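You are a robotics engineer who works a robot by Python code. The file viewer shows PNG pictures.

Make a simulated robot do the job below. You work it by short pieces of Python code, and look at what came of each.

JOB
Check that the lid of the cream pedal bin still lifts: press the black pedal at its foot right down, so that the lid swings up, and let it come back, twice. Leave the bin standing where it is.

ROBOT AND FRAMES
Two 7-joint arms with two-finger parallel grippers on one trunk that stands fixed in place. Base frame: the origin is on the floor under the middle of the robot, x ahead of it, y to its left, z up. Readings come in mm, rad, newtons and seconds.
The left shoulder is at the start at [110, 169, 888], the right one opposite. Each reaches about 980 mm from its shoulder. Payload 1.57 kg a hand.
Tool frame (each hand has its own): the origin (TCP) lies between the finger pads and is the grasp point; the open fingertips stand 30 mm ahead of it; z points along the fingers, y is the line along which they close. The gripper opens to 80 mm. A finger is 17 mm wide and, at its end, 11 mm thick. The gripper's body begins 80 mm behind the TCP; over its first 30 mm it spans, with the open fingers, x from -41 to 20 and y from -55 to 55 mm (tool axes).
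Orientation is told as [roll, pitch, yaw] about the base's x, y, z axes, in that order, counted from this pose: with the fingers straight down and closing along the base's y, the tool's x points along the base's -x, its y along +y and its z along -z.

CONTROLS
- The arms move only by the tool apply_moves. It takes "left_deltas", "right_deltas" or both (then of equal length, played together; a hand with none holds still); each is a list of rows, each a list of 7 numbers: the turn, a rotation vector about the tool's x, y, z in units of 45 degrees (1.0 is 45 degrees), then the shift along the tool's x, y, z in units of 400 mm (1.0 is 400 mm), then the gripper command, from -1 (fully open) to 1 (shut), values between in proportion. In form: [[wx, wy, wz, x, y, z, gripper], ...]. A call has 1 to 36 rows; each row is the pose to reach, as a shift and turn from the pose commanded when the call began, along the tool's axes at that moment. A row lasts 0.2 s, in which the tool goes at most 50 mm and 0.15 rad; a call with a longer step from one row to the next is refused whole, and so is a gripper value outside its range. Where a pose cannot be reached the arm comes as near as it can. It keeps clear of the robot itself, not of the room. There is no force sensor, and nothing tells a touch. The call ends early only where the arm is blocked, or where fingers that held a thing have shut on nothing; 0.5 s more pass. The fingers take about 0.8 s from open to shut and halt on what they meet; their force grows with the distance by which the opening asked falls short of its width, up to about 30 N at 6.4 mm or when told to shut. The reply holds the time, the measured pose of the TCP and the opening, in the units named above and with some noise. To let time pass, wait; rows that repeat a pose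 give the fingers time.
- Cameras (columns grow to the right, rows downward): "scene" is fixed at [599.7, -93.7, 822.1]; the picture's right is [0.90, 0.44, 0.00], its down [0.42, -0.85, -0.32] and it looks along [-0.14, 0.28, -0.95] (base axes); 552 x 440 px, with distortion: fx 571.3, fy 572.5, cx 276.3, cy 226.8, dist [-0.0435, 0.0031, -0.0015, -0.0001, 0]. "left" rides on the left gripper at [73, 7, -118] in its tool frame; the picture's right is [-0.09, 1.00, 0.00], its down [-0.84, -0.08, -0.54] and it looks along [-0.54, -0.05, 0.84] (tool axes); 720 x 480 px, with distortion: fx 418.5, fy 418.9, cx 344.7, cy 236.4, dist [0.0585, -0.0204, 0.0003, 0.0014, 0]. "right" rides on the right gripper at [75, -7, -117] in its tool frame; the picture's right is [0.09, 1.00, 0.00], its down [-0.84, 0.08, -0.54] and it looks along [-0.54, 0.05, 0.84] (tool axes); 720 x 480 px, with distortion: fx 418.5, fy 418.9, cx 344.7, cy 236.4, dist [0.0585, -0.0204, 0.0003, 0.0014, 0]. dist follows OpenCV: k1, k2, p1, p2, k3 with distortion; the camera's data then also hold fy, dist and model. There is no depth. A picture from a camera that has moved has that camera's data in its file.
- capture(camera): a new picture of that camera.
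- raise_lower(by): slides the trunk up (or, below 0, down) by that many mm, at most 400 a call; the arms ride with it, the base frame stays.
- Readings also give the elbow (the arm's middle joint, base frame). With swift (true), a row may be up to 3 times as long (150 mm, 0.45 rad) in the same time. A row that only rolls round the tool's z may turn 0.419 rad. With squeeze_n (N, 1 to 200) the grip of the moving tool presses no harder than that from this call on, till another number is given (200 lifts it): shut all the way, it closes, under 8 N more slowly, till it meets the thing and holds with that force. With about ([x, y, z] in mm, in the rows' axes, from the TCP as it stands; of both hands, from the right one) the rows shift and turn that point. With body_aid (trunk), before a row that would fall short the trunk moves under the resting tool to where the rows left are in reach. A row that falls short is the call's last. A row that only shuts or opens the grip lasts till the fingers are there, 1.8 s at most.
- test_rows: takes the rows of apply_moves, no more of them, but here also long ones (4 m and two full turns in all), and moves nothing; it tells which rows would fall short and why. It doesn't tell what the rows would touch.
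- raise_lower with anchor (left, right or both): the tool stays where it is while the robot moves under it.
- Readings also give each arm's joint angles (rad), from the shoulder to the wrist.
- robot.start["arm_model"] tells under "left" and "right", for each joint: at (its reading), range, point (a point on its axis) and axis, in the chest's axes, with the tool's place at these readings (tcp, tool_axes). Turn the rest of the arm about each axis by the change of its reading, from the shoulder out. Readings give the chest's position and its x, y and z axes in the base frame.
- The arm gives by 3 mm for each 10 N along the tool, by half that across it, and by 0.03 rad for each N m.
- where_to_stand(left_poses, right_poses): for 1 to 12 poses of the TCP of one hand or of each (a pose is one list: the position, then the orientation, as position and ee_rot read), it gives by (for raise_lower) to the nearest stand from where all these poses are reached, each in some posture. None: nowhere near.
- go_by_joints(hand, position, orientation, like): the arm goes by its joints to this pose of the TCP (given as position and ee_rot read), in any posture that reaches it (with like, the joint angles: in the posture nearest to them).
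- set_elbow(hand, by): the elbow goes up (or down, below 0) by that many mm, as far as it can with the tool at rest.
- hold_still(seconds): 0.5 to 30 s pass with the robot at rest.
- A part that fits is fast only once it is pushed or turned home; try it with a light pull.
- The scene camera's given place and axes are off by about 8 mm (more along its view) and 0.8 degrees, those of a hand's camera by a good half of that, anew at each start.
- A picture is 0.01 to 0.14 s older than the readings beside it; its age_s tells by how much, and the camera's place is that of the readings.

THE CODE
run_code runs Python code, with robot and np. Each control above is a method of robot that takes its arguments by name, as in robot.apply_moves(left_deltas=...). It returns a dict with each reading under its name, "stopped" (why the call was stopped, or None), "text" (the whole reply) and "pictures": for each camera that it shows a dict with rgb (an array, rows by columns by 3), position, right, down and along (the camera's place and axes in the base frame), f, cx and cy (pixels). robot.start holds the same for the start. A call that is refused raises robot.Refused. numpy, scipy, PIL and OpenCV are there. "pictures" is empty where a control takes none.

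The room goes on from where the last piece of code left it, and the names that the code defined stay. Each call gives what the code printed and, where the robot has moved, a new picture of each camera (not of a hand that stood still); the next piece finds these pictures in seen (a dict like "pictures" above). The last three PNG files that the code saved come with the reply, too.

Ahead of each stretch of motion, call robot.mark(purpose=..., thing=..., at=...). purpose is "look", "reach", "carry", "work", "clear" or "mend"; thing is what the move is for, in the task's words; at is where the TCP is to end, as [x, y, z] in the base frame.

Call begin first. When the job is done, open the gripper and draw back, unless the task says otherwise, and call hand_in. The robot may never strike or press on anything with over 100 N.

Request:
begin()

```text
The code runs in /workdir/runs/start0.
t: 0.0
left_position: [470.8, 207.0, 242.3]
left_ee_rot: [-0.001, 0.003, 0.0]
left_finger_gap: 79.9
left_joint angles: [0.0, 0.044, 0.209, 0.492, 0.475, -0.688, 0.182]
left_elbow: [280.6, 239.0, 459.8]
right_position: [520.2, -174.3, 244.2]
right_ee_rot: [0.0, 0.001, 0.001]
right_finger_gap: 79.8
right_joint angles: [-0.033, 0.099, 0.066, 0.442, 0.145, -0.686, 0.063]
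right_elbow: [326.2, -184.6, 467.3]
trunk travel left (down, up): [-202.0, 688.0]
chest position: [1.1, 0.6, 801.4]
chest axes: [[1.0, 0.0, -0.0022], [0.0, 1.0, -0.0001], [0.0022, 0.0001, 1.0]]
at 0 s; pictures: scene, right, left
```

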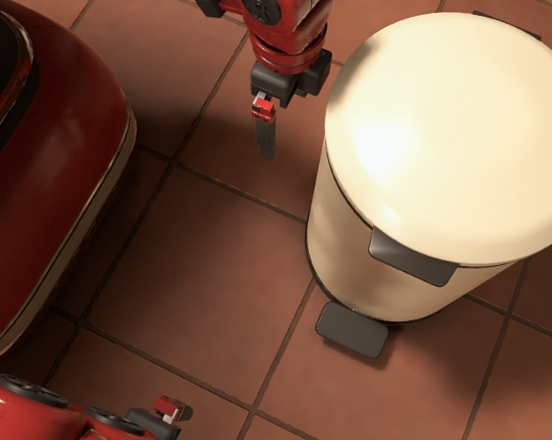

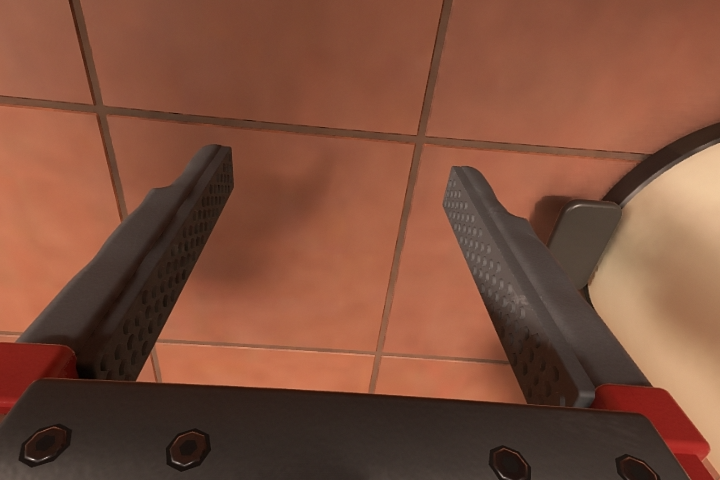

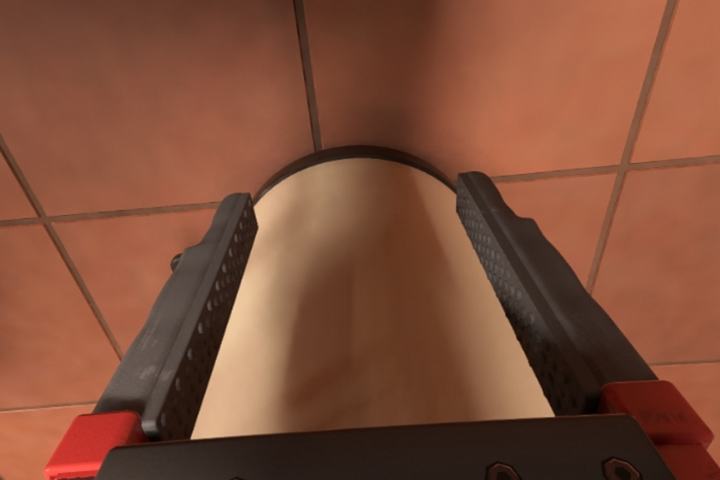

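```python
import cv2
from PIL import Image
s=robot.start
print(s.keys())
for k,p in s['pictures'].items():
    print(k,{a:b for a,b in p.items() if a!='rgb'})
print(s['arm_model'])
def up(p,box,sc,name):
    im=Image.fromarray(p['rgb']).crop(box); im=im.resize((im.width*sc,im.height*sc),Image.BICUBIC); im.save(name)
up(s['pictures']['scene'],(280,200,480,400),5,'a.png')
up(s['pictures']['right'],(510,140,720,340),5,'b.png')
up(s['pictures']['scene'],(0,0,552,440),2,'c.png')
```

```text
dict_keys(['stopped', 'text', 't', 'left_position', 'left_ee_rot', 'left_finger_gap', 'left_joint angles', 'left_elbow', 'right_position', 'right_ee_rot', 'right_finger_gap', 'right_joint angles', 'right_elbow', 'trunk travel left (down, up)', 'chest position', 'chest axes', 'pictures', 'arm_model'])
scene {'position': array([599.7, -93.7, 822.1]), 'right': array([0.8964, 0.4432, 0.    ]), 'down': array([ 0.4203, -0.8501, -0.3173]), 'along': array([-0.1406,  0.2844, -0.9483]), 'f': 571.3, 'cx': 276.3, 'cy': 226.8, 'fy': 572.5, 'dist': array([-0.0435,  0.0031, -0.0015, -0.0001,  0.    ]), 'model': 'radial', 'age_s': 0.096}
right {'position': array([ 445.3, -182. ,  361. ]), 'right': array([-9.200e-02,  9.957e-01, -7.000e-04]), 'down': array([0.8374, 0.0777, 0.5411]), 'along': array([ 0.5388,  0.0492, -0.841 ]), 'f': 418.5, 'cx': 344.7, 'cy': 236.4, 'fy': 418.9, 'dist': array([ 0.0585, -0.0204,  0.0003,  0.0014,  0.    ]), 'model': 'radial', 'age_s': 0.034}
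left {'position': array([397.8, 214.3, 358.9]), 'right': array([ 9.190e-02,  9.958e-01, -6.000e-04]), 'down': array([ 0.8372, -0.077 ,  0.5415]), 'along': array([ 0.5392, -0.0503, -0.8408]), 'f': 418.5, 'cx': 344.7, 'cy': 236.4, 'fy': 418.9, 'dist': array([ 0.0585, -0.0204,  0.0003,  0.0014,  0.    ]), 'model': 'radial', 'age_s': 0.044}
{'left': {'at': [-0.00052, 0.04398, 0.20909, 0.49236, 0.47403, -0.68731, 0.18064], 'range': [[-2.46091, 2.46091], [-0.41888, 0.64577], [-0.62832, 0.62832], [-0.29671, 0.64577], [-2.86234, 2.86234], [-0.68068, 0.68068], [-3.00197, 3.00197]], 'point': [[108.0, 169.3, 85.8], [116.1, 169.3, -114.0], [131.3, 181.2, -226.9], [280.5, 240.3, -341.0], [330.4, 231.2, -313.6], [469.3, 205.9, -343.1], [469.5, 205.9, -403.1]], 'axis': [[-0.0022, -0.0001, 1.0], [-0.0015, -3.0, -0.0003], [1.982, -0.001, 0.2679], [0.2158, -3.6552, -1.6102], [-0.8657, 0.1581, -0.4749], [-0.5375, -2.9515, -0.0028], [-0.0039, -0.0002, 1.0]], 'slides': [False, False, False, False, False, False, False], 'tcp': [470.1, 206.0, -558.1], 'tool_axes': [[-1.0, -0.0005, -0.0039], [-0.0005, 1.0, 0.0002], [0.0039, 0.0002, -1.0]]}, 'right': {'at': [-0.03403, 0.09879, 0.06685, 0.44157, 0.14486, -0.68644, 0.06318], 'range': [[-2.46091, 2.46091], [-0.41888, 0.64577], [-0.62832, 0.62832], [-0.29671, 0.64577], [-2.86234, 2.86234], [-0.68068, 0.68068], [-3.00197, 3.00197]], 'point': [[108.0, -169.5, 85.8], [125.4, -168.9, -112.9], [159.4, -171.6, -222.9], [326.1, -187.2, -337.9], [376.8, -184.0, -310.7], [517.7, -175.1, -340.5], [517.9, -175.1, -400.5]], 'axis': [[0.0022, 0.0001, -1.0], [0.1019, -2.9983, -0.0001], [-1.9105, -0.0649, -0.5881], [-0.0219, -3.9674, 0.5089], [0.8796, 0.0557, 0.4724], [0.1897, -2.994, 0.0001], [0.0034, 0.0002, -1.0]], 'slides': [False, False, False, False, False,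 False, False], 'tcp': [518.4, -175.1, -555.5], 'tool_axes': [[-1.0, 0.0, -0.0034], [0.0, 1.0, 0.0002], [0.0034, 0.0002, -1.0]]}}
at 0 s; pictures: a.png, b.png, c.png
```

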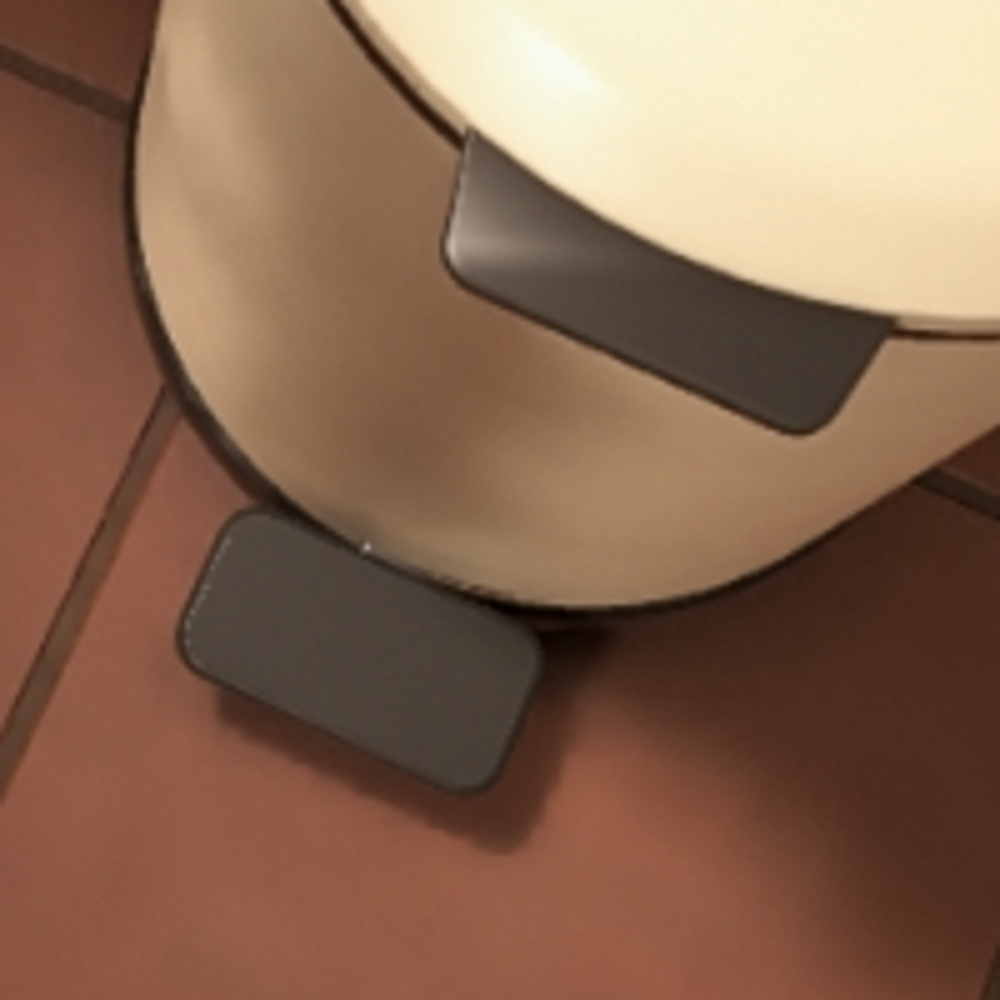

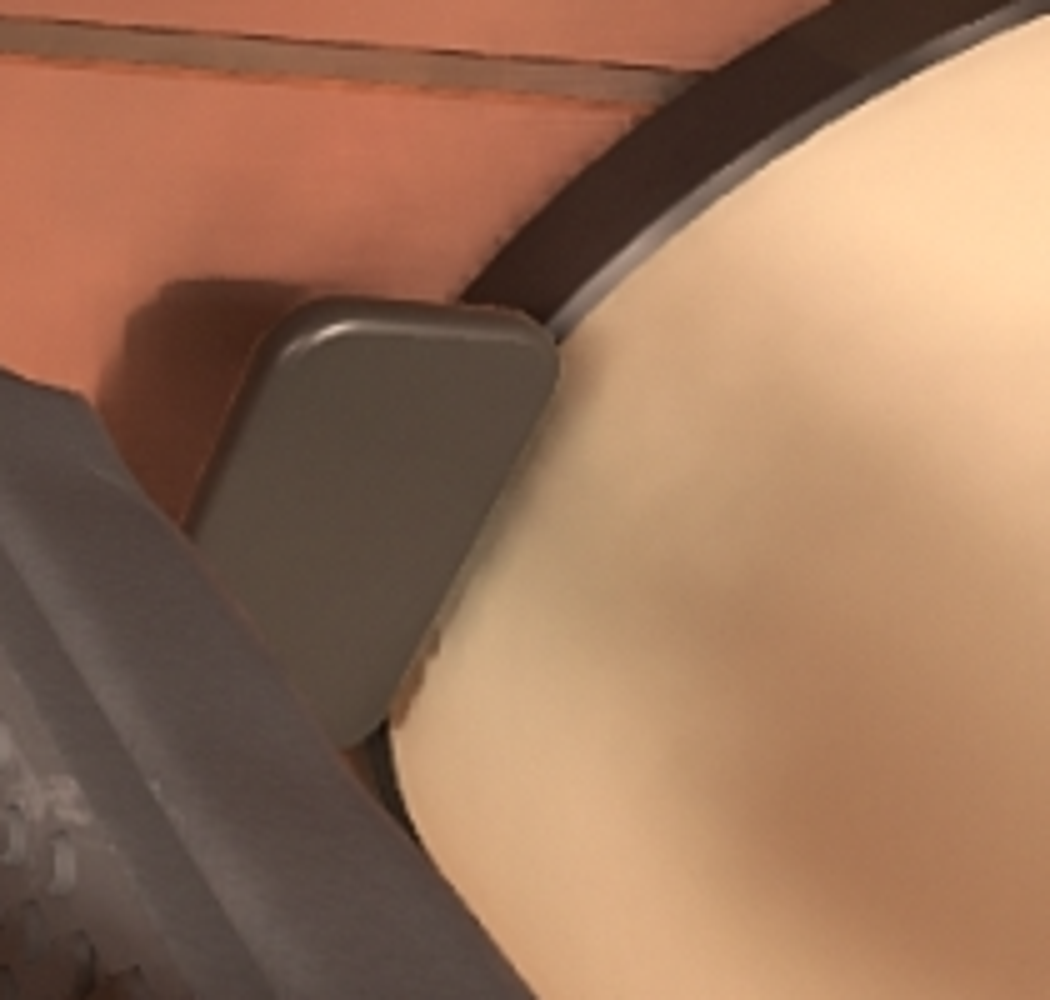

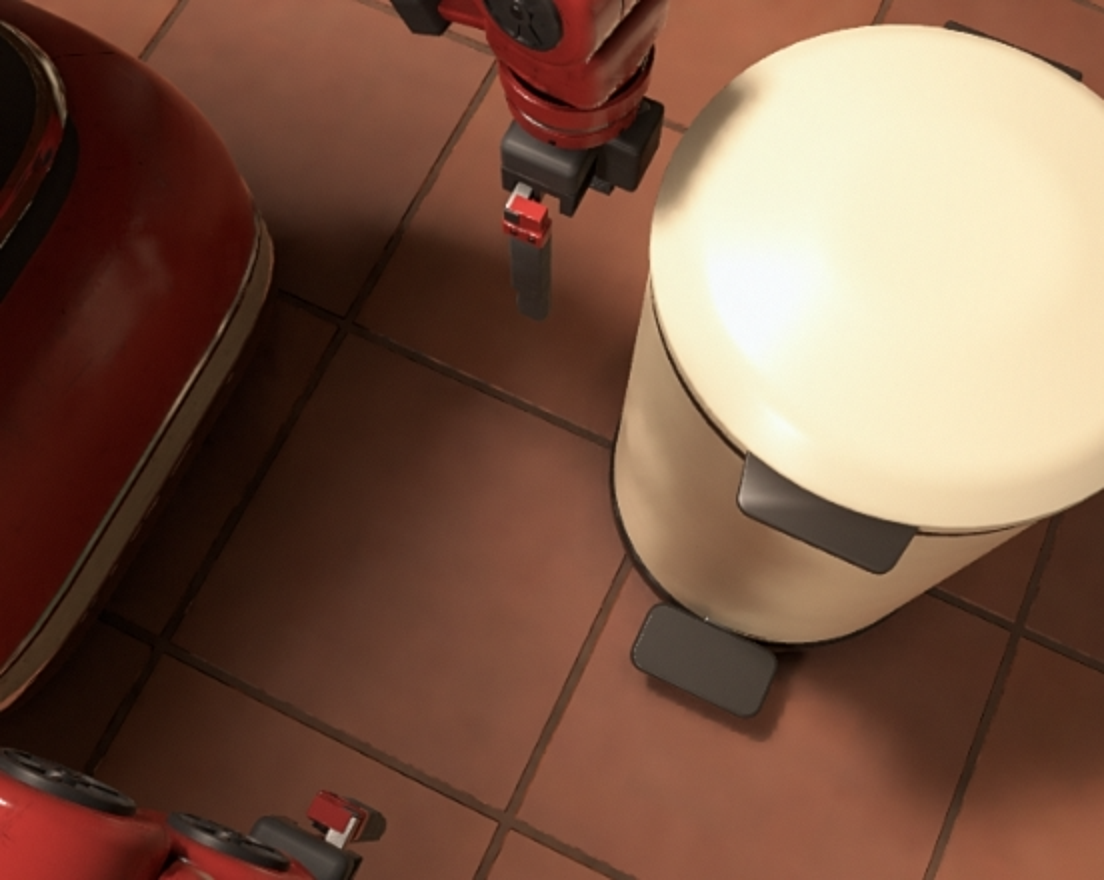

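```python
def ray(p,u,v):
    K=np.array([[p['f'],0,p['cx']],[0,p.get('fy',p['f']),p['cy']],[0,0,1]])
    n=cv2.undistortPoints(np.array([[[u,v]]],float),K,np.array(p['dist'],float))[0,0]
    d=p['right']*n[0]+p['down']*n[1]+p['along']
    return np.array(p['position'],float),d/np.linalg.norm(d)
def onz(p,u,v,z):
    o,d=ray(p,u,v); return o+d*(z-o[2])/d[2]
def proj(p,X):
    X=np.atleast_2d(X)-p['position']
    c=np.stack([X@p['right'],X@p['down'],X@p['along']],1)
    K=np.array([[p['f'],0,p['cx']],[0,p.get('fy',p['f']),p['cy']],[0,0,1]])
    return cv2.projectPoints(c,np.zeros(3),np.zeros(3),K,np.array(p['dist'],float))[0][:,0]
def tri(*obs):
    A=np.zeros((3,3));b=np.zeros(3)
    rs=[ray(*o) for o in obs]
    for o,d in rs:
        M=np.eye(3)-np.outer(d,d);A+=M;b+=M@o
    X=np.linalg.solve(A,b)
    return X.round(1),[round(float(np.linalg.norm(np.cross(X-o,d))),1) for o,d in rs]
S,Rr,L=[s['pictures'][k] for k in('scene','right','left')]
sc=lambda u,v:(280+u/5-.4,200+v/5-.4)
rc=lambda u,v:(510+u/5-.4,140+v/5-.4)
print('near outer',tri((S,*sc(185,650)),(Rr,*rc(305,335))))
print('near inner',tri((S,*sc(250,512)),(Rr,*rc(548,348))))
print('far inner',tri((S,*sc(538,645)),(Rr,*rc(368,735))))
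print('tile X',tri((S,252.5,410),(Rr,420,139)))
print('tile X2',tri((S,79.5,321),(Rr,100,109)))
print('tile X3',tri((S,508.5,315),(L,0,0)))
print('floor', onz(S,252.5,410,0),onz(Rr,420,139,0),onz(L,44,219,0))
print('floor', onz(S,79.5,321,0),onz(Rr,100,109,0))
for z in (20,30,40,50):
    print(z,[onz(S,*sc(*c),z).round(0) for c in [(165,660),(245,495),(555,635),(478,808)]])
# base circle
def circ(P):
    P=np.array(P)[:,:2];A=np.c_[2*P,np.ones(len(P))];r=np.linalg.lstsq(A,(P**2).sum(1),rcond=None)[0];return r[:2],np.sqrt(r[2]+r[0]**2+r[1]**2)
print(circ([onz(S,*sc(*c),20) for c in [(125,180),(135,300),(165,390),(240,495),(600,620),(700,605),(800,562),(880,508)]]))
print(circ([onz(L,*c,0) for c in [(262,185),(290,163),(320,150),(360,145),(400,150),(430,163),(450,180)]]))
for z in (250,300,350,400):
    print(z,circ([onz(S,u/2,v/2,z) for u,v in [(650,250),(668,350),(740,455),(920,530),(1030,520),(680,140),(780,55),(900,24),(1080,80)]]), [onz(S,*sc(*c),z).round(0) for c in [(440,275),(815,445)]])
```

```text
near outer (array([601. ,  30.4,  38.8]), [3.6, 3.6])
near inner (array([601.1,  73.7,  36.2]), [3.5, 3.5])
far inner (array([686.5,  75. ,  38.7]), [2.6, 2.6])
tile X (array([ 567.3, -101.7,   -0.8]), [2.2, 2.2])
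tile X2 (array([ 433.8, -118.5,  433.5]), [26.5, 26.5])
tile X3 (array([568.5, 111.5, 313.7]), [179.7, 179.7])
floor [566.17804285 -99.83155179   0.        ] [ 568.07117384 -103.79562626    0.        ] [581.05750504 -96.93069847   0.        ]
floor [ 2.86145611e+02 -1.02186224e+02 -1.13686838e-13] [ 568.36785869 -378.6235457     0.        ]
20 [array([595.,  31.,  20.]), array([595.,  83.,  20.]), array([690.,  86.,  20.]), array([689.,  32.,  20.])]
30 [array([595.,  30.,  30.]), array([595.,  81.,  30.]), array([689.,  84.,  30.]), array([688.,  31.,  30.])]
40 [array([595.,  28.,  40.]), array([595.,  79.,  40.]), array([688.,  81.,  40.]), array([687.,  29.,  40.])]
50 [array([595.,  26.,  50.]), array([595.,  77.,  50.]), array([687.,  79.,  50.]), array([686.,  28.,  50.])]
(array([638.44530735, 203.03474865]), np.float64(126.24937485484574))
(array([655.31475923, 203.4313336 ]), np.float64(123.61564378855802))
250 (array([654.13102903, 275.23969223]), np.float64(158.77763552185255)) [array([614.,  93., 250.]), array([697.,  94., 250.])]
300 (array([649.37390361, 242.99535625]), np.float64(144.90089758077383)) [array([612.,  76., 300.]), array([689.,  77., 300.])]
350 (array([644.6167782 , 210.75102028]), np.float64(131.02415963969523)) [array([611.,  60., 350.]), array([680.,  61., 350.])]
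400 (array([639.85965278, 178.5066843 ]), np.float64(117.1474216986156)) [array([610.,  44., 400.]), array([672.,  44., 400.])]
at 0 s; pictures: none, as the robot has not moved
```

```python
up(S,(190,0,390,170),5,'a.png')
up(L,(200,110,520,260),3,'b.png')
print([onz(Rr,*rc(*c),0).round(0) for c in [(460,298),(560,190),(700,75),(830,2)]], onz(Rr,719,122,0))
print([onz(L,*c,0).round(0) for c in [(262,185),(290,163),(320,150),(360,145),(400,150),(430,163),(450,180)]])
print('left finger tips in scene',proj(S,[[470.8,162,212],[470.8,252,212],[511,207,322],[511,207,352],[470,207,400],[470,207,458]]))
from scipy.spatial.transform import Rotation as Rot
R0=np.diag([-1.,1,-1])
def Rof(e): return Rot.from_euler('xyz',e).as_matrix()@R0
def eof(R): return Rot.from_matrix(R@R0.T).as_euler('xyz')
for e in ([0.4,0,0],[0.4,-0.3,0],[0.35,-0.4,0],[0,-0.45,1.0],[0,-0.45,1.57],[0,-0.5,0.7]):
    R=Rof(e); z=R[:,2]
    ps=[list(np.array([643,45,h])-30*z)+list(e) for h in (70,10)]
    print(e,z.round(2),robot.where_to_stand(right_poses=ps)['text'])
```

```text
[array([612.,  78.,   0.]), array([589.,  87.,   0.]), array([565., 101.,   0.]), array([551., 116.,   0.])] [532.81679073 143.28495642   0.        ]
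[array([563., 120.,   0.]), array([544., 150.,   0.]), array([534., 179.,   0.]), array([533., 215.,   0.]), array([541., 251.,   0.]), array([556., 278.,   0.]), array([575., 296.,   0.])]
left finger tips in scene [[274.40526334 160.12763157]
 [307.21103419  99.71536878]
 [329.85643825  92.7383723 ]
 [332.62417375  75.8028339 ]
 [295.48743119  27.40861067]
 [297.77954141 -19.7882788 ]]
[0.4, 0, 0] [ 0.    0.39 -0.92] by: -200.0
[0.4, -0.3, 0] [ 0.27  0.39 -0.88] by: -200.0
[0.35, -0.4, 0] [ 0.37  0.34 -0.87] by: -200.0
[0, -0.45, 1.0] [ 0.24  0.37 -0.9 ] by: -200.0
[0, -0.45, 1.57] [ 0.    0.43 -0.9 ] by: -200.0
[0, -0.5, 0.7] [ 0.37  0.31 -0.88] by: -200.0
at 0 s; pictures: scene, a.png, b.png
```

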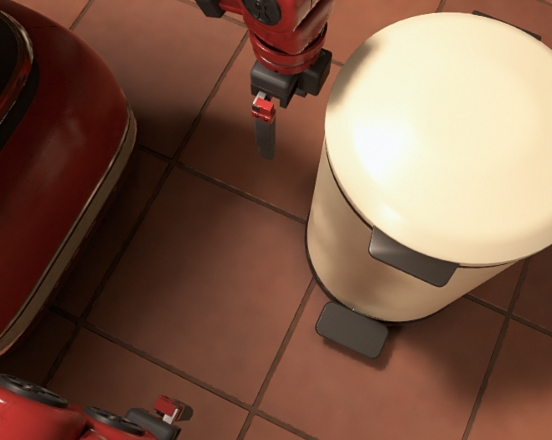

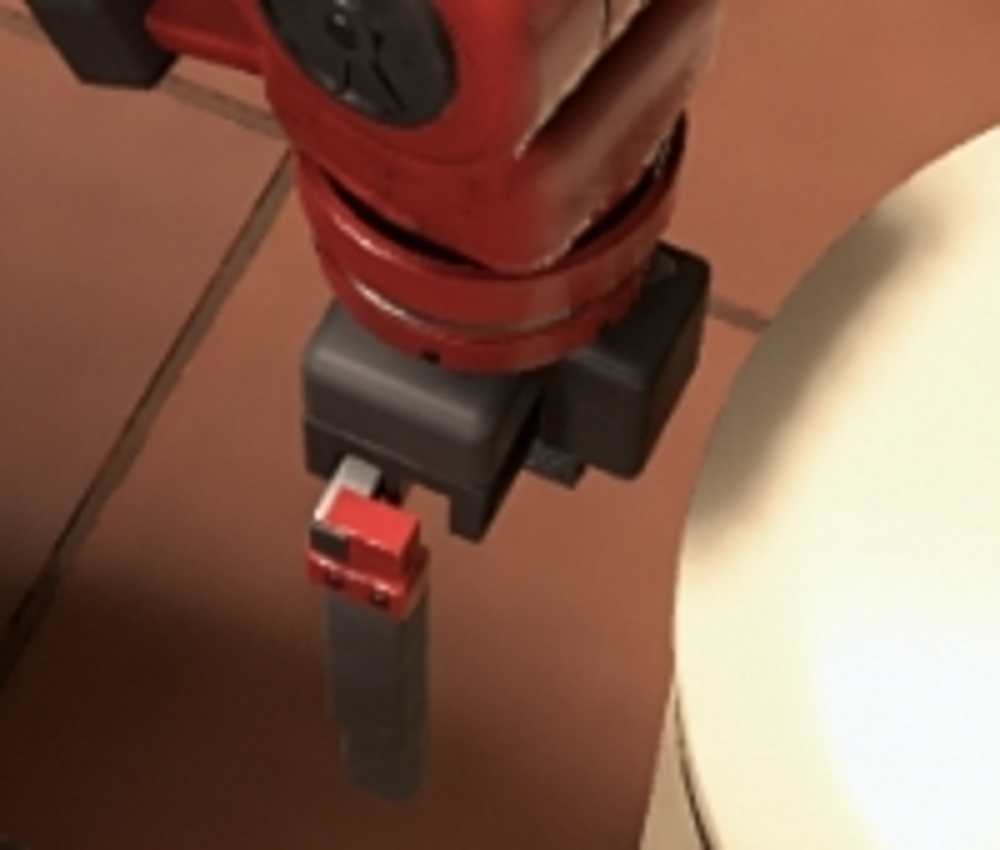

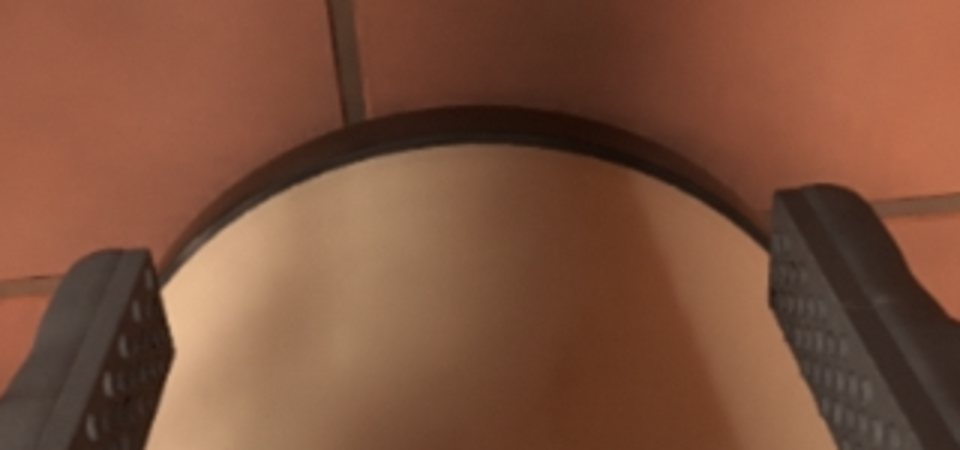

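```python
from scipy.optimize import least_squares
AM=s['arm_model']; CP=np.array(s['chest position']); CA=np.array(s['chest axes']).T
def fk(h,q,dz=0):
    m=AM[h];R=np.eye(3);t=np.zeros(3);pts=[]
    for a,p,q0,qi in zip(m['axis'],m['point'],m['at'],q):
        p=np.array(p);pts.append(R@p+t)
        Ri=Rot.from_rotvec(np.array(a)*(qi-q0)).as_matrix()
        t=t+R@(p-Ri@p);R=R@Ri
    W=lambda x:CP+[0,0,dz]+CA@x
    return W(R@np.array(m['tcp'])+t),CA@R@np.array(m['tool_axes']).T,[W(p) for p in pts]
def ik(h,P,R,dz,q0=None):
    m=AM[h];lo,hi=np.array(m['range']).T
    q0=np.clip(m['at'] if q0 is None else q0,lo+1e-3,hi-1e-3)
    w=np.linalg.norm(m['axis'],axis=1)
    def f(q):
        p,r,_=fk(h,q,dz);return np.r_[p-P,300*Rot.from_matrix(r@R.T).as_rotvec(),1.0*w*(q-q0)]
    r=least_squares(f,q0,bounds=(lo,hi));return r.x.round(2),round(np.linalg.norm(r.fun[:6]),1),fk(h,r.x,dz)[2][3].round(0)
for e in ([0.4,0,0],[0.35,-0.2,0.2],[0.25,-0.35,0.4],[0,-0.45,1.0]):
    R=Rof(e);z=R[:,2]
    for dz in(-120,-160,-195):
        print(e,z.round(2),dz,ik('right',np.array([648,45,8])-30*z,R,dz),ik('right',np.array([648,45,38])-130*z,R,dz))
def rows_for(p0,R0_,wps,g):
    out=[]
    for i,(p,R) in enumerate(wps):
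        gi=g[i] if hasattr(g,'__len__') else g
        out.append(list(Rot.from_matrix(R0_.T@R).as_rotvec()/(np.pi/4))+list(R0_.T@(np.array(p)-p0)/400)+[gi])
    return [[float(x) for x in r] for r in out]
for P,e in (([430,300,400],[0,-0.4,0]),([430,300,400],[0,0,0]),([440,320,360],[0,-0.3,0.2]),([450,330,340],[0,-0.2,0.3])):
    print(P,e,ik('left',np.array(P),Rof(e),0))
    print(robot.test_rows(left_deltas=rows_for(np.array(s['left_position']),Rof(s['left_ee_rot']),[(P,Rof(e))],-1))['text'])
for z in(50,100,200,300):print(z,[onz(S,u,v,z).round(0) for u,v in[(135,130),(10,350),(100,45),(35,60)]])
```

```text
[0.4, 0, 0] [ 0.    0.39 -0.92] -120 (array([-0.2 ,  0.18,  0.02,  0.23,  0.39, -0.41,  0.13]), np.float64(121.6), array([ 373., -126.,  399.])) (array([-0.12,  0.25,  0.03,  0.22,  0.42, -0.5 ,  0.11]), np.float64(64.6), array([ 404., -145.,  451.]))
[0.4, 0, 0] [ 0.    0.39 -0.92] -160 (array([-0.2 ,  0.2 ,  0.02,  0.23,  0.39, -0.43,  0.14]), np.float64(102.5), array([ 383., -125.,  374.])) (array([-0.13,  0.27,  0.03,  0.22,  0.43, -0.52,  0.13]), np.float64(52.5), array([ 412., -144.,  431.]))
[0.4, 0, 0] [ 0.    0.39 -0.92] -195 (array([-0.2 ,  0.22,  0.02,  0.23,  0.4 , -0.45,  0.16]), np.float64(87.6), array([ 391., -124.,  354.])) (array([-0.13,  0.29,  0.03,  0.22,  0.43, -0.55,  0.15]), np.float64(44.0), array([ 417., -144.,  415.]))
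[0.35, -0.2, 0.2] [ 0.11  0.37 -0.92] -120 (array([-0.22,  0.18,  0.02,  0.23,  0.36, -0.38, -0.1 ]), np.float64(104.3), array([ 369., -121.,  394.])) (array([-0.14,  0.24,  0.03,  0.23,  0.39, -0.47, -0.13]), np.float64(35.4), array([ 401., -139.,  445.]))
[0.35, -0.2, 0.2] [ 0.11  0.37 -0.92] -160 (array([-0.22,  0.2 ,  0.02,  0.23,  0.36, -0.4 , -0.09]), np.float64(84.2), array([ 379., -120.,  369.])) (array([-0.15,  0.27,  0.03,  0.22,  0.4 , -0.5 , -0.11]), np.float64(22.5), array([ 409., -138.,  426.]))
[0.35, -0.2, 0.2] [ 0.11  0.37 -0.92] -195 (array([-0.22,  0.22,  0.02,  0.23,  0.37, -0.42, -0.08]), np.float64(68.5), array([ 388., -119.,  349.])) (array([-0.15,  0.29,  0.03,  0.22,  0.4 , -0.52, -0.09]), np.float64(13.4), array([ 416., -137.,  411.]))
[0.25, -0.35, 0.4] [ 0.21  0.36 -0.91] -120 (array([-0.24,  0.17,  0.01,  0.23,  0.33, -0.35, -0.31]), np.float64(91.3), array([ 364., -116.,  389.])) (array([-0.16,  0.23,  0.02,  0.23,  0.37, -0.44, -0.34]), np.float64(12.3), array([ 397., -133.,  438.]))
[0.25, -0.35, 0.4] [ 0.21  0.36 -0.91] -160 (array([-0.24,  0.19,  0.02,  0.23,  0.33, -0.37, -0.29]), np.float64(70.2), array([ 375., -115.,  364.])) (array([-0.14,  0.24, -0.  ,  0.27,  0.33, -0.51, -0.28]), np.float64(0.1), array([ 398., -133.,  401.]))
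[0.25, -0.35, 0.4] [ 0.21  0.36 -0.91] -195 (array([-0.23,  0.21,  0.02,  0.23,  0.34, -0.4 , -0.28]), np.float64(53.7), array([ 384., -113.,  344.])) (array([-0.12,  0.22, -0.02,  0.35,  0.31, -0.59, -0.2 ]), np.float64(0.0), array([ 392., -133.,  353.]))
[0, -0.45, 1.0] [ 0.24  0.37 -0.9 ] -120 (array([-0.23,  0.17,  0.01,  0.23,  0.34, -0.34, -0.87]), np.float64(88.2), array([ 363., -117.,  387.])) (array([-0.16,  0.23,  0.02,  0.23,  0.38, -0.43, -0.91]), np.float64(6.4), array([ 395., -135.,  434.]))
[0, -0.45, 1.0] [ 0.24  0.37 -0.9 ] -160 (array([-0.23,  0.19,  0.02,  0.23,  0.34, -0.36, -0.86]), np.float64(66.8), array([ 374., -116.,  362.])) (array([-0.13,  0.2 , -0.  ,  0.33,  0.34, -0.54, -0.8 ]), np.float64(0.0), array([ 385., -136.,  375.]))
[0, -0.45, 1.0] [ 0.24  0.37 -0.9 ] -195 (array([-0.23,  0.21,  0.02,  0.23,  0.35, -0.39, -0.85]), np.float64(49.9), array([ 383., -115.,  342.])) (array([-0.14,  0.2 ,  0.01,  0.38,  0.37, -0.6 , -0.73]), np.float64(0.0), array([ 384., -138.,  338.]))
[430, 300, 400] [0, -0.4, 0] (array([ 0.57,  0.15,  0.63,  0.65,  1.65, -0.57,  0.51]), np.float64(16.8), array([192., 403., 602.]))
left hand would fall short: row 1 (row 1: joint 3, 4 at its end (1 is at the shoulder); short by 53.0 mm and 0.122 rad; the last pose is in reach with the trunk moved by 100.0 mm; with body_aid the robot looks for a place from which the rows are in reach)
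[430, 300, 400] [0, 0, 0] (array([ 0.35,  0.15,  0.63,  0.56,  1.61, -0.68,  0.4 ]), np.float64(20.7), array([241., 378., 599.]))
every row is in reach
[440, 320, 360] [0, -0.3, 0.2] (array([ 0.56,  0.09,  0.44,  0.64,  1.22, -0.68,  0.56]), np.float64(0.0), array([204., 377., 524.]))
every row is in reach
[450, 330, 340] [0, -0.2, 0.3] (array([ 0.44,  0.09,  0.46,  0.59,  1.13, -0.68,  0.55]), np.float64(0.0), array([225., 365., 525.]))
every row is in reach
50 [array([225., 181.,  50.]), array([ 242., -177.,   50.]), array([ 95., 288.,  50.]), array([ 16., 218.,  50.])]
100 [array([249., 163., 100.]), array([ 265., -172.,  100.]), array([128., 263., 100.]), array([ 53., 198., 100.])]
200 [array([298., 128., 200.]), array([ 311., -161.,  200.]), array([193., 214., 200.]), array([129., 157., 200.])]
300 [array([346.,  92., 300.]), array([ 358., -150.,  300.]), array([258., 164., 300.]), array([205., 117., 300.])]
at 0 s; pictures: scene
```

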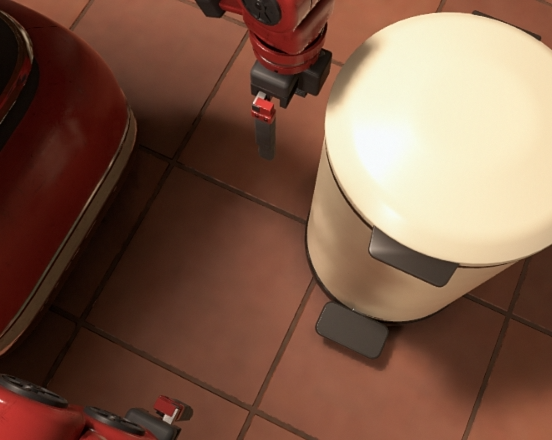

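```python
pr=np.array(s['right_position']);Rr0=Rof(s['right_ee_rot'])
for e in ([0.4,0,0],[0.35,-0.3,0.1],[0.25,-0.4,0.3],[0.2,-0.5,0.4]):
    R=Rof(e);z=R[:,2]
    print(e,z.round(2))
    for dz in (200,160,120):
        w=[(np.array([648,45,38+dz])-130*z,R),(np.array([648,45,45+dz])-30*z,R),(np.array([648,45,0+dz])-30*z,R)]
        print('  ',dz,robot.test_rows(right_deltas=rows_for(pr,Rr0,w,1))['text'])
pl=np.array(s['left_position']);Rl0=Rof(s['left_ee_rot'])
for P,e in (([430,300,380],[0,0,0]),([440,310,380],[0,0,0]),([430,290,360],[0,0,0])):
    w=[(np.array([440,225,255]),Rof([0,0,0])),(P,Rof(e))]
    print(robot.test_rows(left_deltas=rows_for(pl,Rl0,w,-1))['text'])
```

```text
[0.4, 0, 0] [ 0.    0.39 -0.92]
   200 right hand would fall short: row 3 (row 3: the arm can't take that pose from this posture; short by 12.0 mm and 0.0 rad; the last pose is in reach with the trunk moved by -50.0 mm; with body_aid the robot looks for a place from which the rows are in reach)
   160 right hand would fall short: row 2, 3 (row 2: the arm can't take that pose from this posture; short by 7.0 mm and 0.0 rad; the last pose is in reach with the trunk moved by -100.0 mm; with body_aid the robot looks for a place from which the rows are in reach)
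   120 right hand would fall short: row 2, 3 (row 2: the arm can't take that pose from this posture; short by 45.0 mm and 0.0 rad; the last pose is in reach with the trunk moved by -100.0 mm; with body_aid the robot looks for a place from which the rows are in reach)
[0.35, -0.3, 0.1] [ 0.24  0.37 -0.9 ]
   200 every row is in reach
   160 every row is in reach
   120 right hand would fall short: row 3 (row 3: the arm can't take that pose from this posture; short by 5.0 mm and 0.0 rad; the last pose is in reach with the trunk moved by -50.0 mm; with body_aid the robot looks for a place from which the rows are in reach)
[0.25, -0.4, 0.3] [ 0.29  0.35 -0.89]
   200 every row is in reach
   160 every row is in reach
   120 every row is in reach
[0.2, -0.5, 0.4] [ 0.36  0.37 -0.86]
   200 every row is in reach
   160 every row is in reach
   120 every row is in reach
every row is in reach
every row is in reach
every row is in reach
at 0 s; pictures: scene
```

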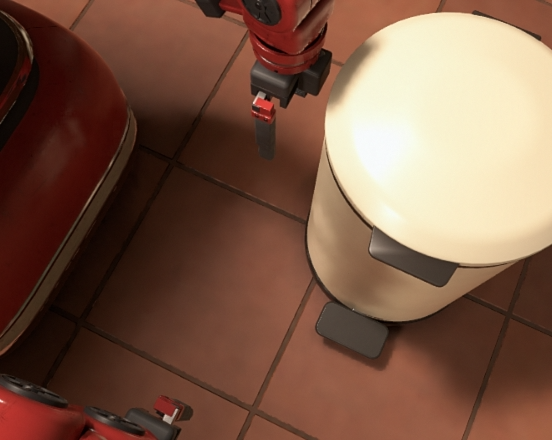

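```python
from scipy.spatial.transform import Slerp
def sm(t): return t*t*(3-2*t)
def path(p0,Ra,p1,Rb,n,via=None):
    sl=Slerp([0,1],Rot.from_matrix([Ra,Rb]));p0=np.array(p0,float);p1=np.array(p1,float)
    c=(p0+p1)/2 if via is None else np.array(via,float)
    return [((1-t)**2*p0+2*t*(1-t)*c+t*t*p1,sl(t).as_matrix()) for t in [sm((i+1)/n) for i in range(n)]]
E=[0.35,-0.3,0.1];RP=Rof(E);ZP=RP[:,2]
n=8
lr=rows_for(pl,Rl0,path(pl,Rl0,[435,295,340],R0,n,via=[432,235,275]),-1)
rr=rows_for(pr,Rr0,path(pr,Rr0,[620,-15,275],RP,n),[min(1,-1+2*(i+1)/5) for i in range(n)])
t=robot.test_rows(left_deltas=lr,right_deltas=rr)['text'];print(t)
if 'every row' in t:
    robot.mark(purpose='reach',thing='black pedal of the bin',at=[620,-15,115])
    r=robot.apply_moves(left_deltas=lr,right_deltas=rr);print(r['text'])
```

```text
every row is in reach
t: 3.0
left_position: [434.4, 292.7, 341.0]
left_ee_rot: [0.002, -0.005, 0.003]
left_finger_gap: 79.9
left_joint angles: [0.281, 0.082, 0.546, 0.55, 1.321, -0.682, 0.351]
left_elbow: [253.6, 359.5, 563.4]
right_position: [618.8, -15.5, 274.8]
right_ee_rot: [0.344, -0.299, 0.098]
right_finger_gap: 0.0
right_joint angles: [-0.04, 0.155, -0.061, 0.365, 0.243, -0.545, -0.021]
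right_elbow: [363.6, -135.4, 476.1]
left joints allow a turn about the tool's z of: [3.316, -2.618]
right joints allow a turn about the tool's z of: [3.316, -3.142]
trunk travel left (down, up): [-202.0, 688.0]
chest position: [1.1, 1.0, 801.5]
chest axes: [[1.0, 0.0, -0.0023], [0.0, 1.0, -0.0006], [0.0023, 0.0006, 1.0]]
at 3 s; pictures: scene, right, left
```

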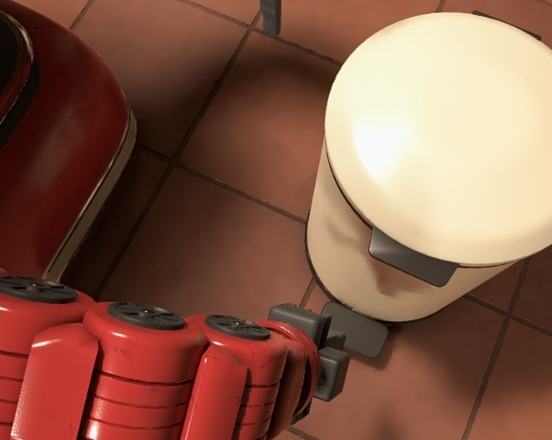

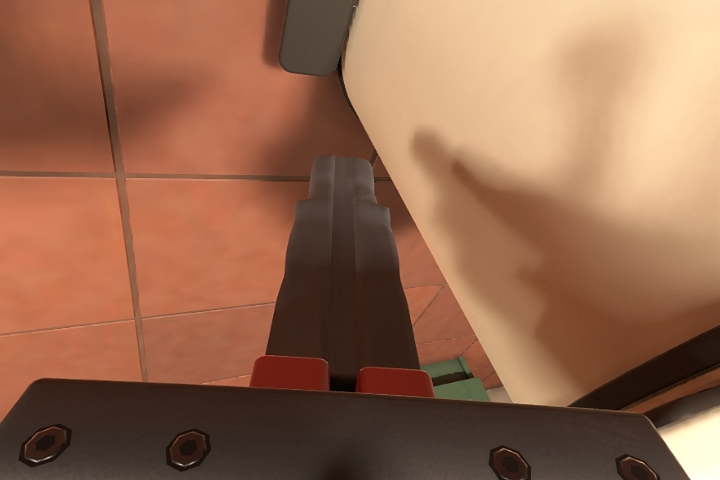

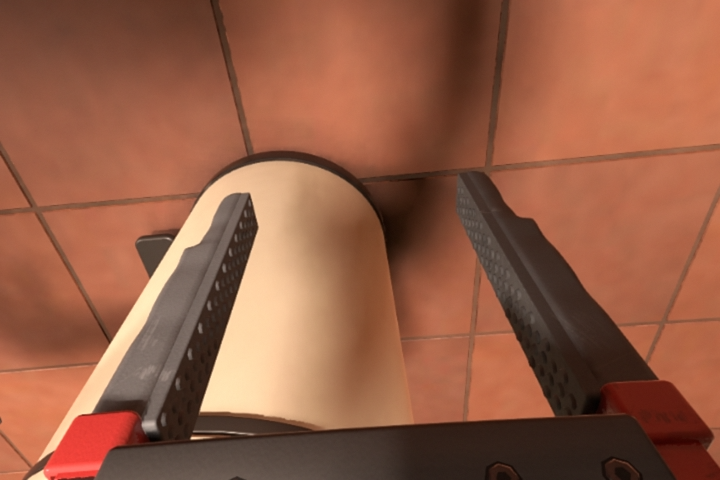

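```python
P1=dict(seen)
robot.mark(purpose='reach',thing='black pedal of the bin',at=[619,-15,115])
r=robot.raise_lower(by=-160);print(r['text'])
```

```text
t: 5.6
left_position: [434.1, 294.8, 182.7]
left_ee_rot: [0.002, -0.005, 0.003]
left_finger_gap: 79.9
left_joint angles: [0.281, 0.084, 0.545, 0.552, 1.321, -0.682, 0.351]
left_elbow: [252.5, 361.3, 401.7]
right_position: [619.3, -17.1, 117.0]
right_ee_rot: [0.344, -0.299, 0.098]
right_finger_gap: 0.0
right_joint angles: [-0.049, 0.155, -0.052, 0.365, 0.257, -0.545, -0.016]
right_elbow: [365.1, -134.2, 319.1]
trunk travel left (down, up): [-42.0, 848.0]
chest position: [1.5, 0.6, 642.1]
chest axes: [[1.0, 0.0, -0.0023], [0.0, 1.0, -0.0006], [0.0023, 0.0006, 1.0]]
at 6 s; pictures: scene, right, left
```

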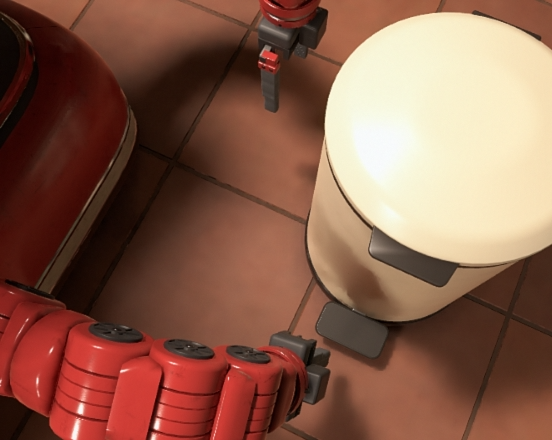

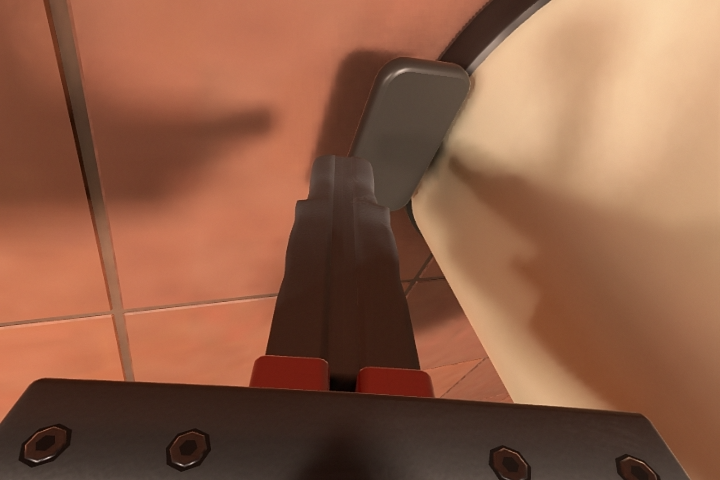

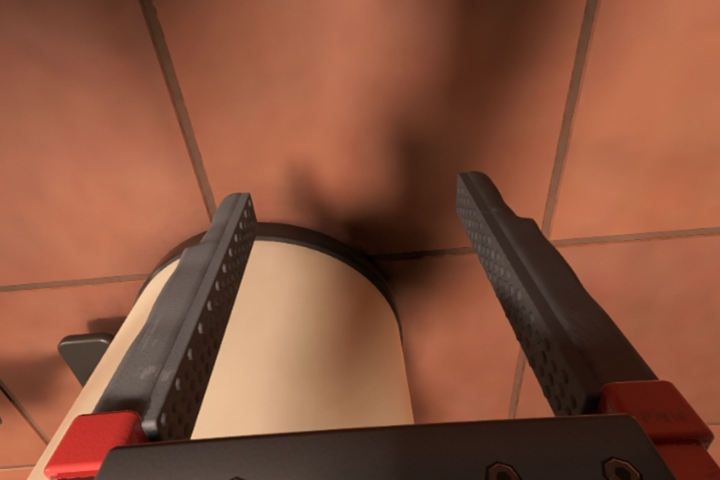

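```python
P2=dict(seen);R2=P2['right'];R1=P1['right']
up(R2,(320,30,520,230),5,'a.png')
print('near outer',tri((Rr,*rc(305,335)),(R2,391,74)), tri((S,*sc(185,650)),(Rr,*rc(305,335)),(R2,391,74),(P2['left'],61,345)))
print('near inner',tri((Rr,*rc(548,348)),(R2,466,79)))
print('far inner',tri((Rr,*rc(368,735)),(R2,404,207),(R1,333,72)))
for z in (30,35,40):
    print(z,[onz(R2,*c,z).round(0) for c in [(391,74),(466,79),(404,207),(362,140),(440,145),(430,72),(392,210)]])
    print('  ',[onz(R1,*c,z).round(0) for c in [(282,66),(333,72),(283,30),(347,30),(305,73)]])
p=np.array(r['right_position']);R=Rof(r['right_ee_rot'])
print(proj(R2,[p+R@[a,b,30] for a in(8.5,-8.5) for b in(-11,11)]))
print([(RP@[a,b,30]).round(1) for a in(8.5,-8.5) for b in(-11,11)])
print('ring',[onz(R2,*c,0).round(0) for c in [(438,59),(462,29),(490,0)]])
print('tile',tri((R1,121,175),(R2,118,311),(Rr,379,354)))
```

```text
near outer (array([608.6,  34.7,  27.9]), [0.1, 0.1]) (array([605.3,  32.1,  38.2]), [6.9, 3.5, 3.5, 10.3])
near inner (array([602.9,  70.8,  36.5]), [0.5, 0.5])
far inner (array([683.9,  67.7,  44.6]), [0.6, 0.4, 0.9])
30 [array([607.,  33.,  30.]), array([606.,  76.,  30.]), array([699.,  81.,  30.]), array([646.,  31.,  30.]), array([647.,  83.,  30.]), array([604.,  54.,  30.]), array([701.,  73.,  30.])]
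   [array([692.,  28.,  30.]), array([692.,  74.,  30.]), array([663.,  24.,  30.]), array([656.,  76.,  30.]), array([696.,  49.,  30.])]
35 [array([605.,  30.,  35.]), array([603.,  72.,  35.]), array([694.,  76.,  35.]), array([642.,  28.,  35.]), array([643.,  78.,  35.]), array([602.,  50.,  35.]), array([696.,  68.,  35.])]
   [array([690.,  26.,  35.]), array([690.,  71.,  35.]), array([661.,  22.,  35.]), array([654.,  73.,  35.]), array([693.,  47.,  35.])]
40 [array([602.,  27.,  40.]), array([601.,  68.,  40.]), array([688.,  72.,  40.]), array([638.,  25.,  40.]), array([639.,  73.,  40.]), array([599.,  46.,  40.]), array([691.,  64.,  40.])]
   [array([687.,  25.,  40.]), array([687.,  69.,  40.]), array([659.,  21.,  40.]), array([652.,  71.,  40.]), array([691.,  45.,  40.])]
[[312.54191285 169.82730416]
 [370.54813955 174.73956943]
 [310.445409   209.24470096]
 [365.23439268 213.63273695]]
[array([  1.3,   0.1, -33. ]), array([ -3. ,  20.4, -25.8]), array([ 17.5,   1.7, -28. ]), array([ 13.2,  22. , -20.8])]
ring [array([611.,  77.,   0.]), array([594.,  83.,   0.]), array([578.,  92.,  -0.])]
tile (array([ 844.9, -102.9,   -2. ]), [1.2, 1.2, 2.0])
at 6 s; pictures: a.png
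```

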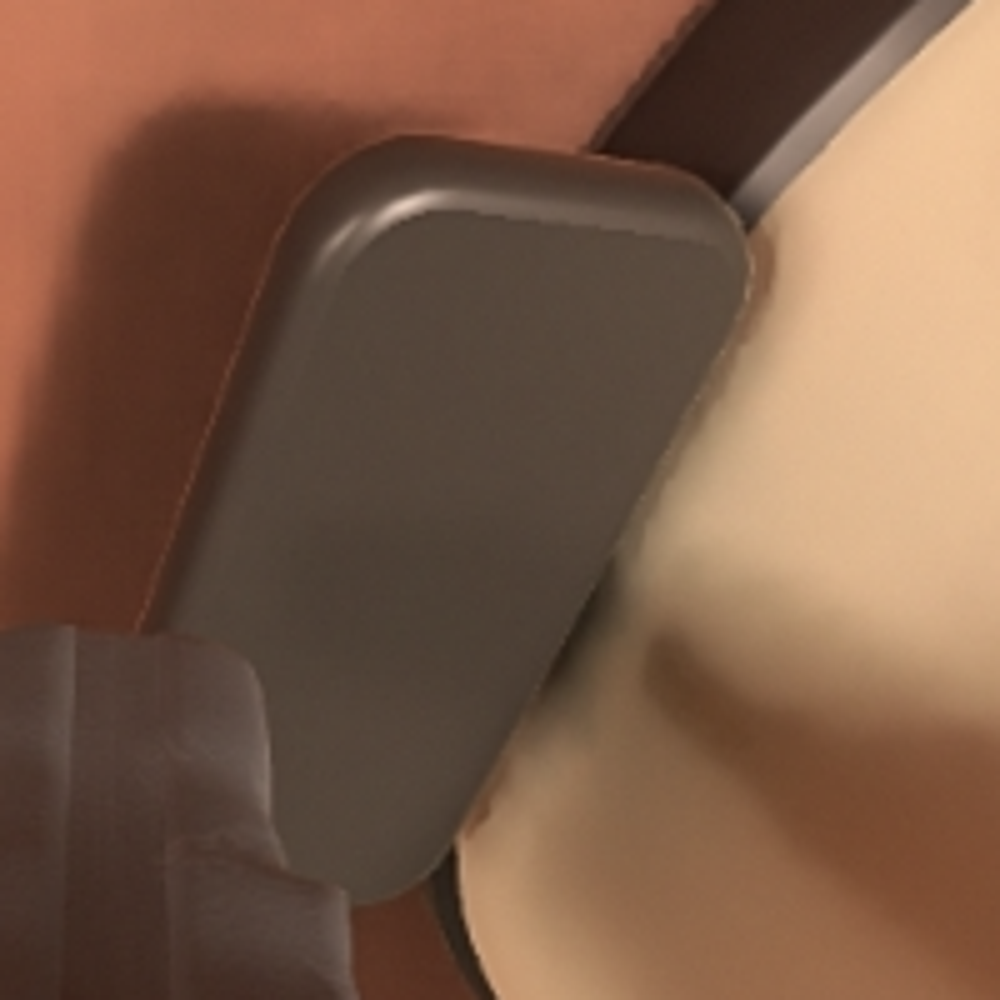

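```python
cmd=np.array([620,-15,115.6])
# pose as measured, averaged over the readings at rest
cmd=np.array(r['right_position']);Rc=Rof(r['right_ee_rot'])
hover=np.array([647,41,82.])
robot.mark(purpose='reach',thing='black pedal of the bin',at=list(hover))
r=robot.apply_moves(right_deltas=rows_for(cmd,Rc,path(cmd,Rc,hover,Rc,5,via=[640,28,108]),1));print(r['text'])
P3=r['pictures'];h=np.array(r['right_position'])
if np.linalg.norm(h-hover)<5 and not r['stopped']:
    Rc=Rof(r['right_ee_rot']);cmd=h.copy()
    tgt=np.array([647,41,49.])
    robot.mark(purpose='work',thing='black pedal of the bin',at=list(tgt))
    r=robot.apply_moves(right_deltas=rows_for(cmd,Rc,path(cmd,Rc,tgt,Rc,8),1));print(r['text']);cmd=tgt
if 'right' in P3: Image.fromarray(P3['right']['rgb']).save('a.png')
```

```text
t: 7.2
left_position: [434.2, 295.0, 182.2]
left_ee_rot: [0.002, -0.005, 0.003]
left_finger_gap: 79.9
left_joint angles: [0.281, 0.082, 0.545, 0.55, 1.319, -0.682, 0.349]
left_elbow: [252.5, 362.2, 402.5]
right_position: [646.7, 42.4, 81.7]
right_ee_rot: [0.348, -0.303, 0.099]
right_finger_gap: 0.0
right_joint angles: [-0.115, 0.216, -0.077, 0.244, 0.204, -0.436, 0.017]
right_elbow: [398.0, -100.6, 328.1]
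right joints allow a turn about the tool's z of: [2.967, -2.967]
trunk travel left (down, up): [-42.0, 848.0]
chest position: [1.5, 0.7, 642.1]
chest axes: [[1.0, 0.0, -0.0024], [0.0, 1.0, -0.0007], [0.0024, 0.0007, 1.0]]
t: 9.2
left_position: [434.3, 295.1, 182.2]
left_ee_rot: [0.002, -0.005, 0.003]
left_finger_gap: 79.9
left_joint angles: [0.279, 0.082, 0.545, 0.55, 1.319, -0.682, 0.349]
left_elbow: [253.2, 360.6, 403.4]
right_position: [648.0, 43.2, 50.9]
right_ee_rot: [0.357, -0.303, 0.096]
right_finger_gap: 0.0
right_joint angles: [-0.101, 0.234, -0.079, 0.188, 0.23, -0.38, -0.033]
right_elbow: [403.4, -99.1, 322.3]
right joints allow a turn about the tool's z of: [2.967, -2.967]
trunk travel left (down, up): [-42.0, 848.0]
chest position: [1.2, 0.7, 642.0]
chest axes: [[1.0, 0.0003, -0.0016], [-0.0003, 1.0, -0.0006], [0.0016, 0.0006, 1.0]]
at 9 s; pictures: scene, right
```

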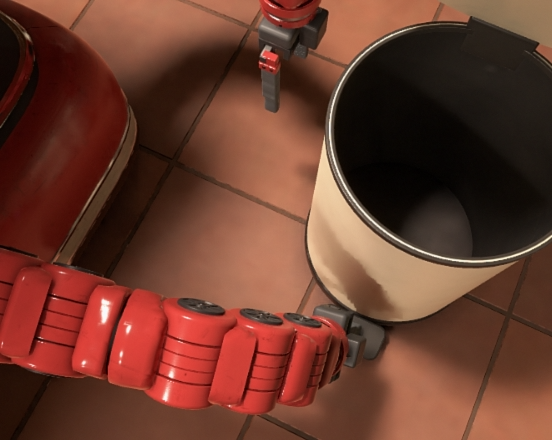

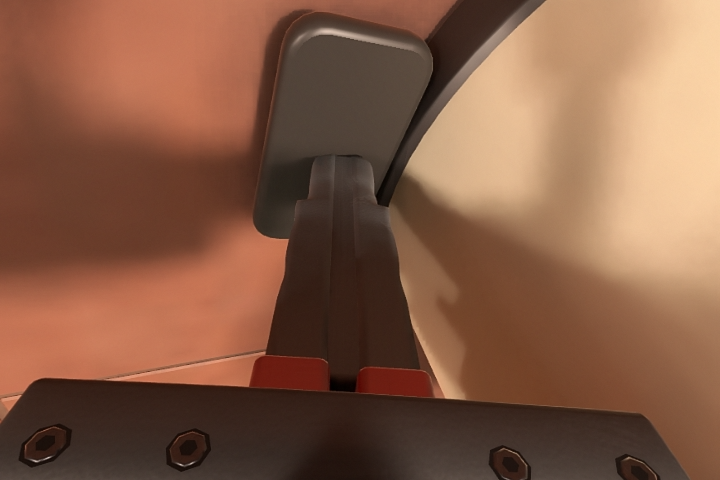

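```python
P4=dict(seen)
tgt=cmd+[0,0,-4]
robot.mark(purpose='work',thing='black pedal of the bin',at=list(tgt))
r=robot.apply_moves(right_deltas=rows_for(cmd,Rc,path(cmd,Rc,tgt,Rc,2),1));print(r['text']);cmd=tgt
S5=robot.capture(camera='scene')['pictures']['scene']
a=np.hstack([P4['scene']['rgb'][0:360,290:552],S5['rgb'][0:360,290:552]])
Image.fromarray(a).resize((1310,900),Image.BICUBIC).save('a.png')
```

```text
t: 10.1
left_position: [434.1, 294.8, 182.3]
left_ee_rot: [0.002, -0.005, 0.003]
left_finger_gap: 79.9
left_joint angles: [0.279, 0.082, 0.545, 0.55, 1.319, -0.682, 0.349]
left_elbow: [253.2, 360.6, 403.4]
right_position: [648.2, 43.4, 47.2]
right_ee_rot: [0.356, -0.304, 0.095]
right_finger_gap: 0.0
right_joint angles: [-0.099, 0.236, -0.079, 0.18, 0.234, -0.372, -0.038]
right_elbow: [404.0, -100.8, 323.9]
right joints allow a turn about the tool's z of: [2.967, -2.967]
trunk travel left (down, up): [-42.0, 848.0]
chest position: [1.1, 0.6, 642.1]
chest axes: [[1.0, 0.0, -0.0017], [0.0, 1.0, -0.0006], [0.0017, 0.0006, 1.0]]
at 10 s; pictures: scene, right, a.png
```

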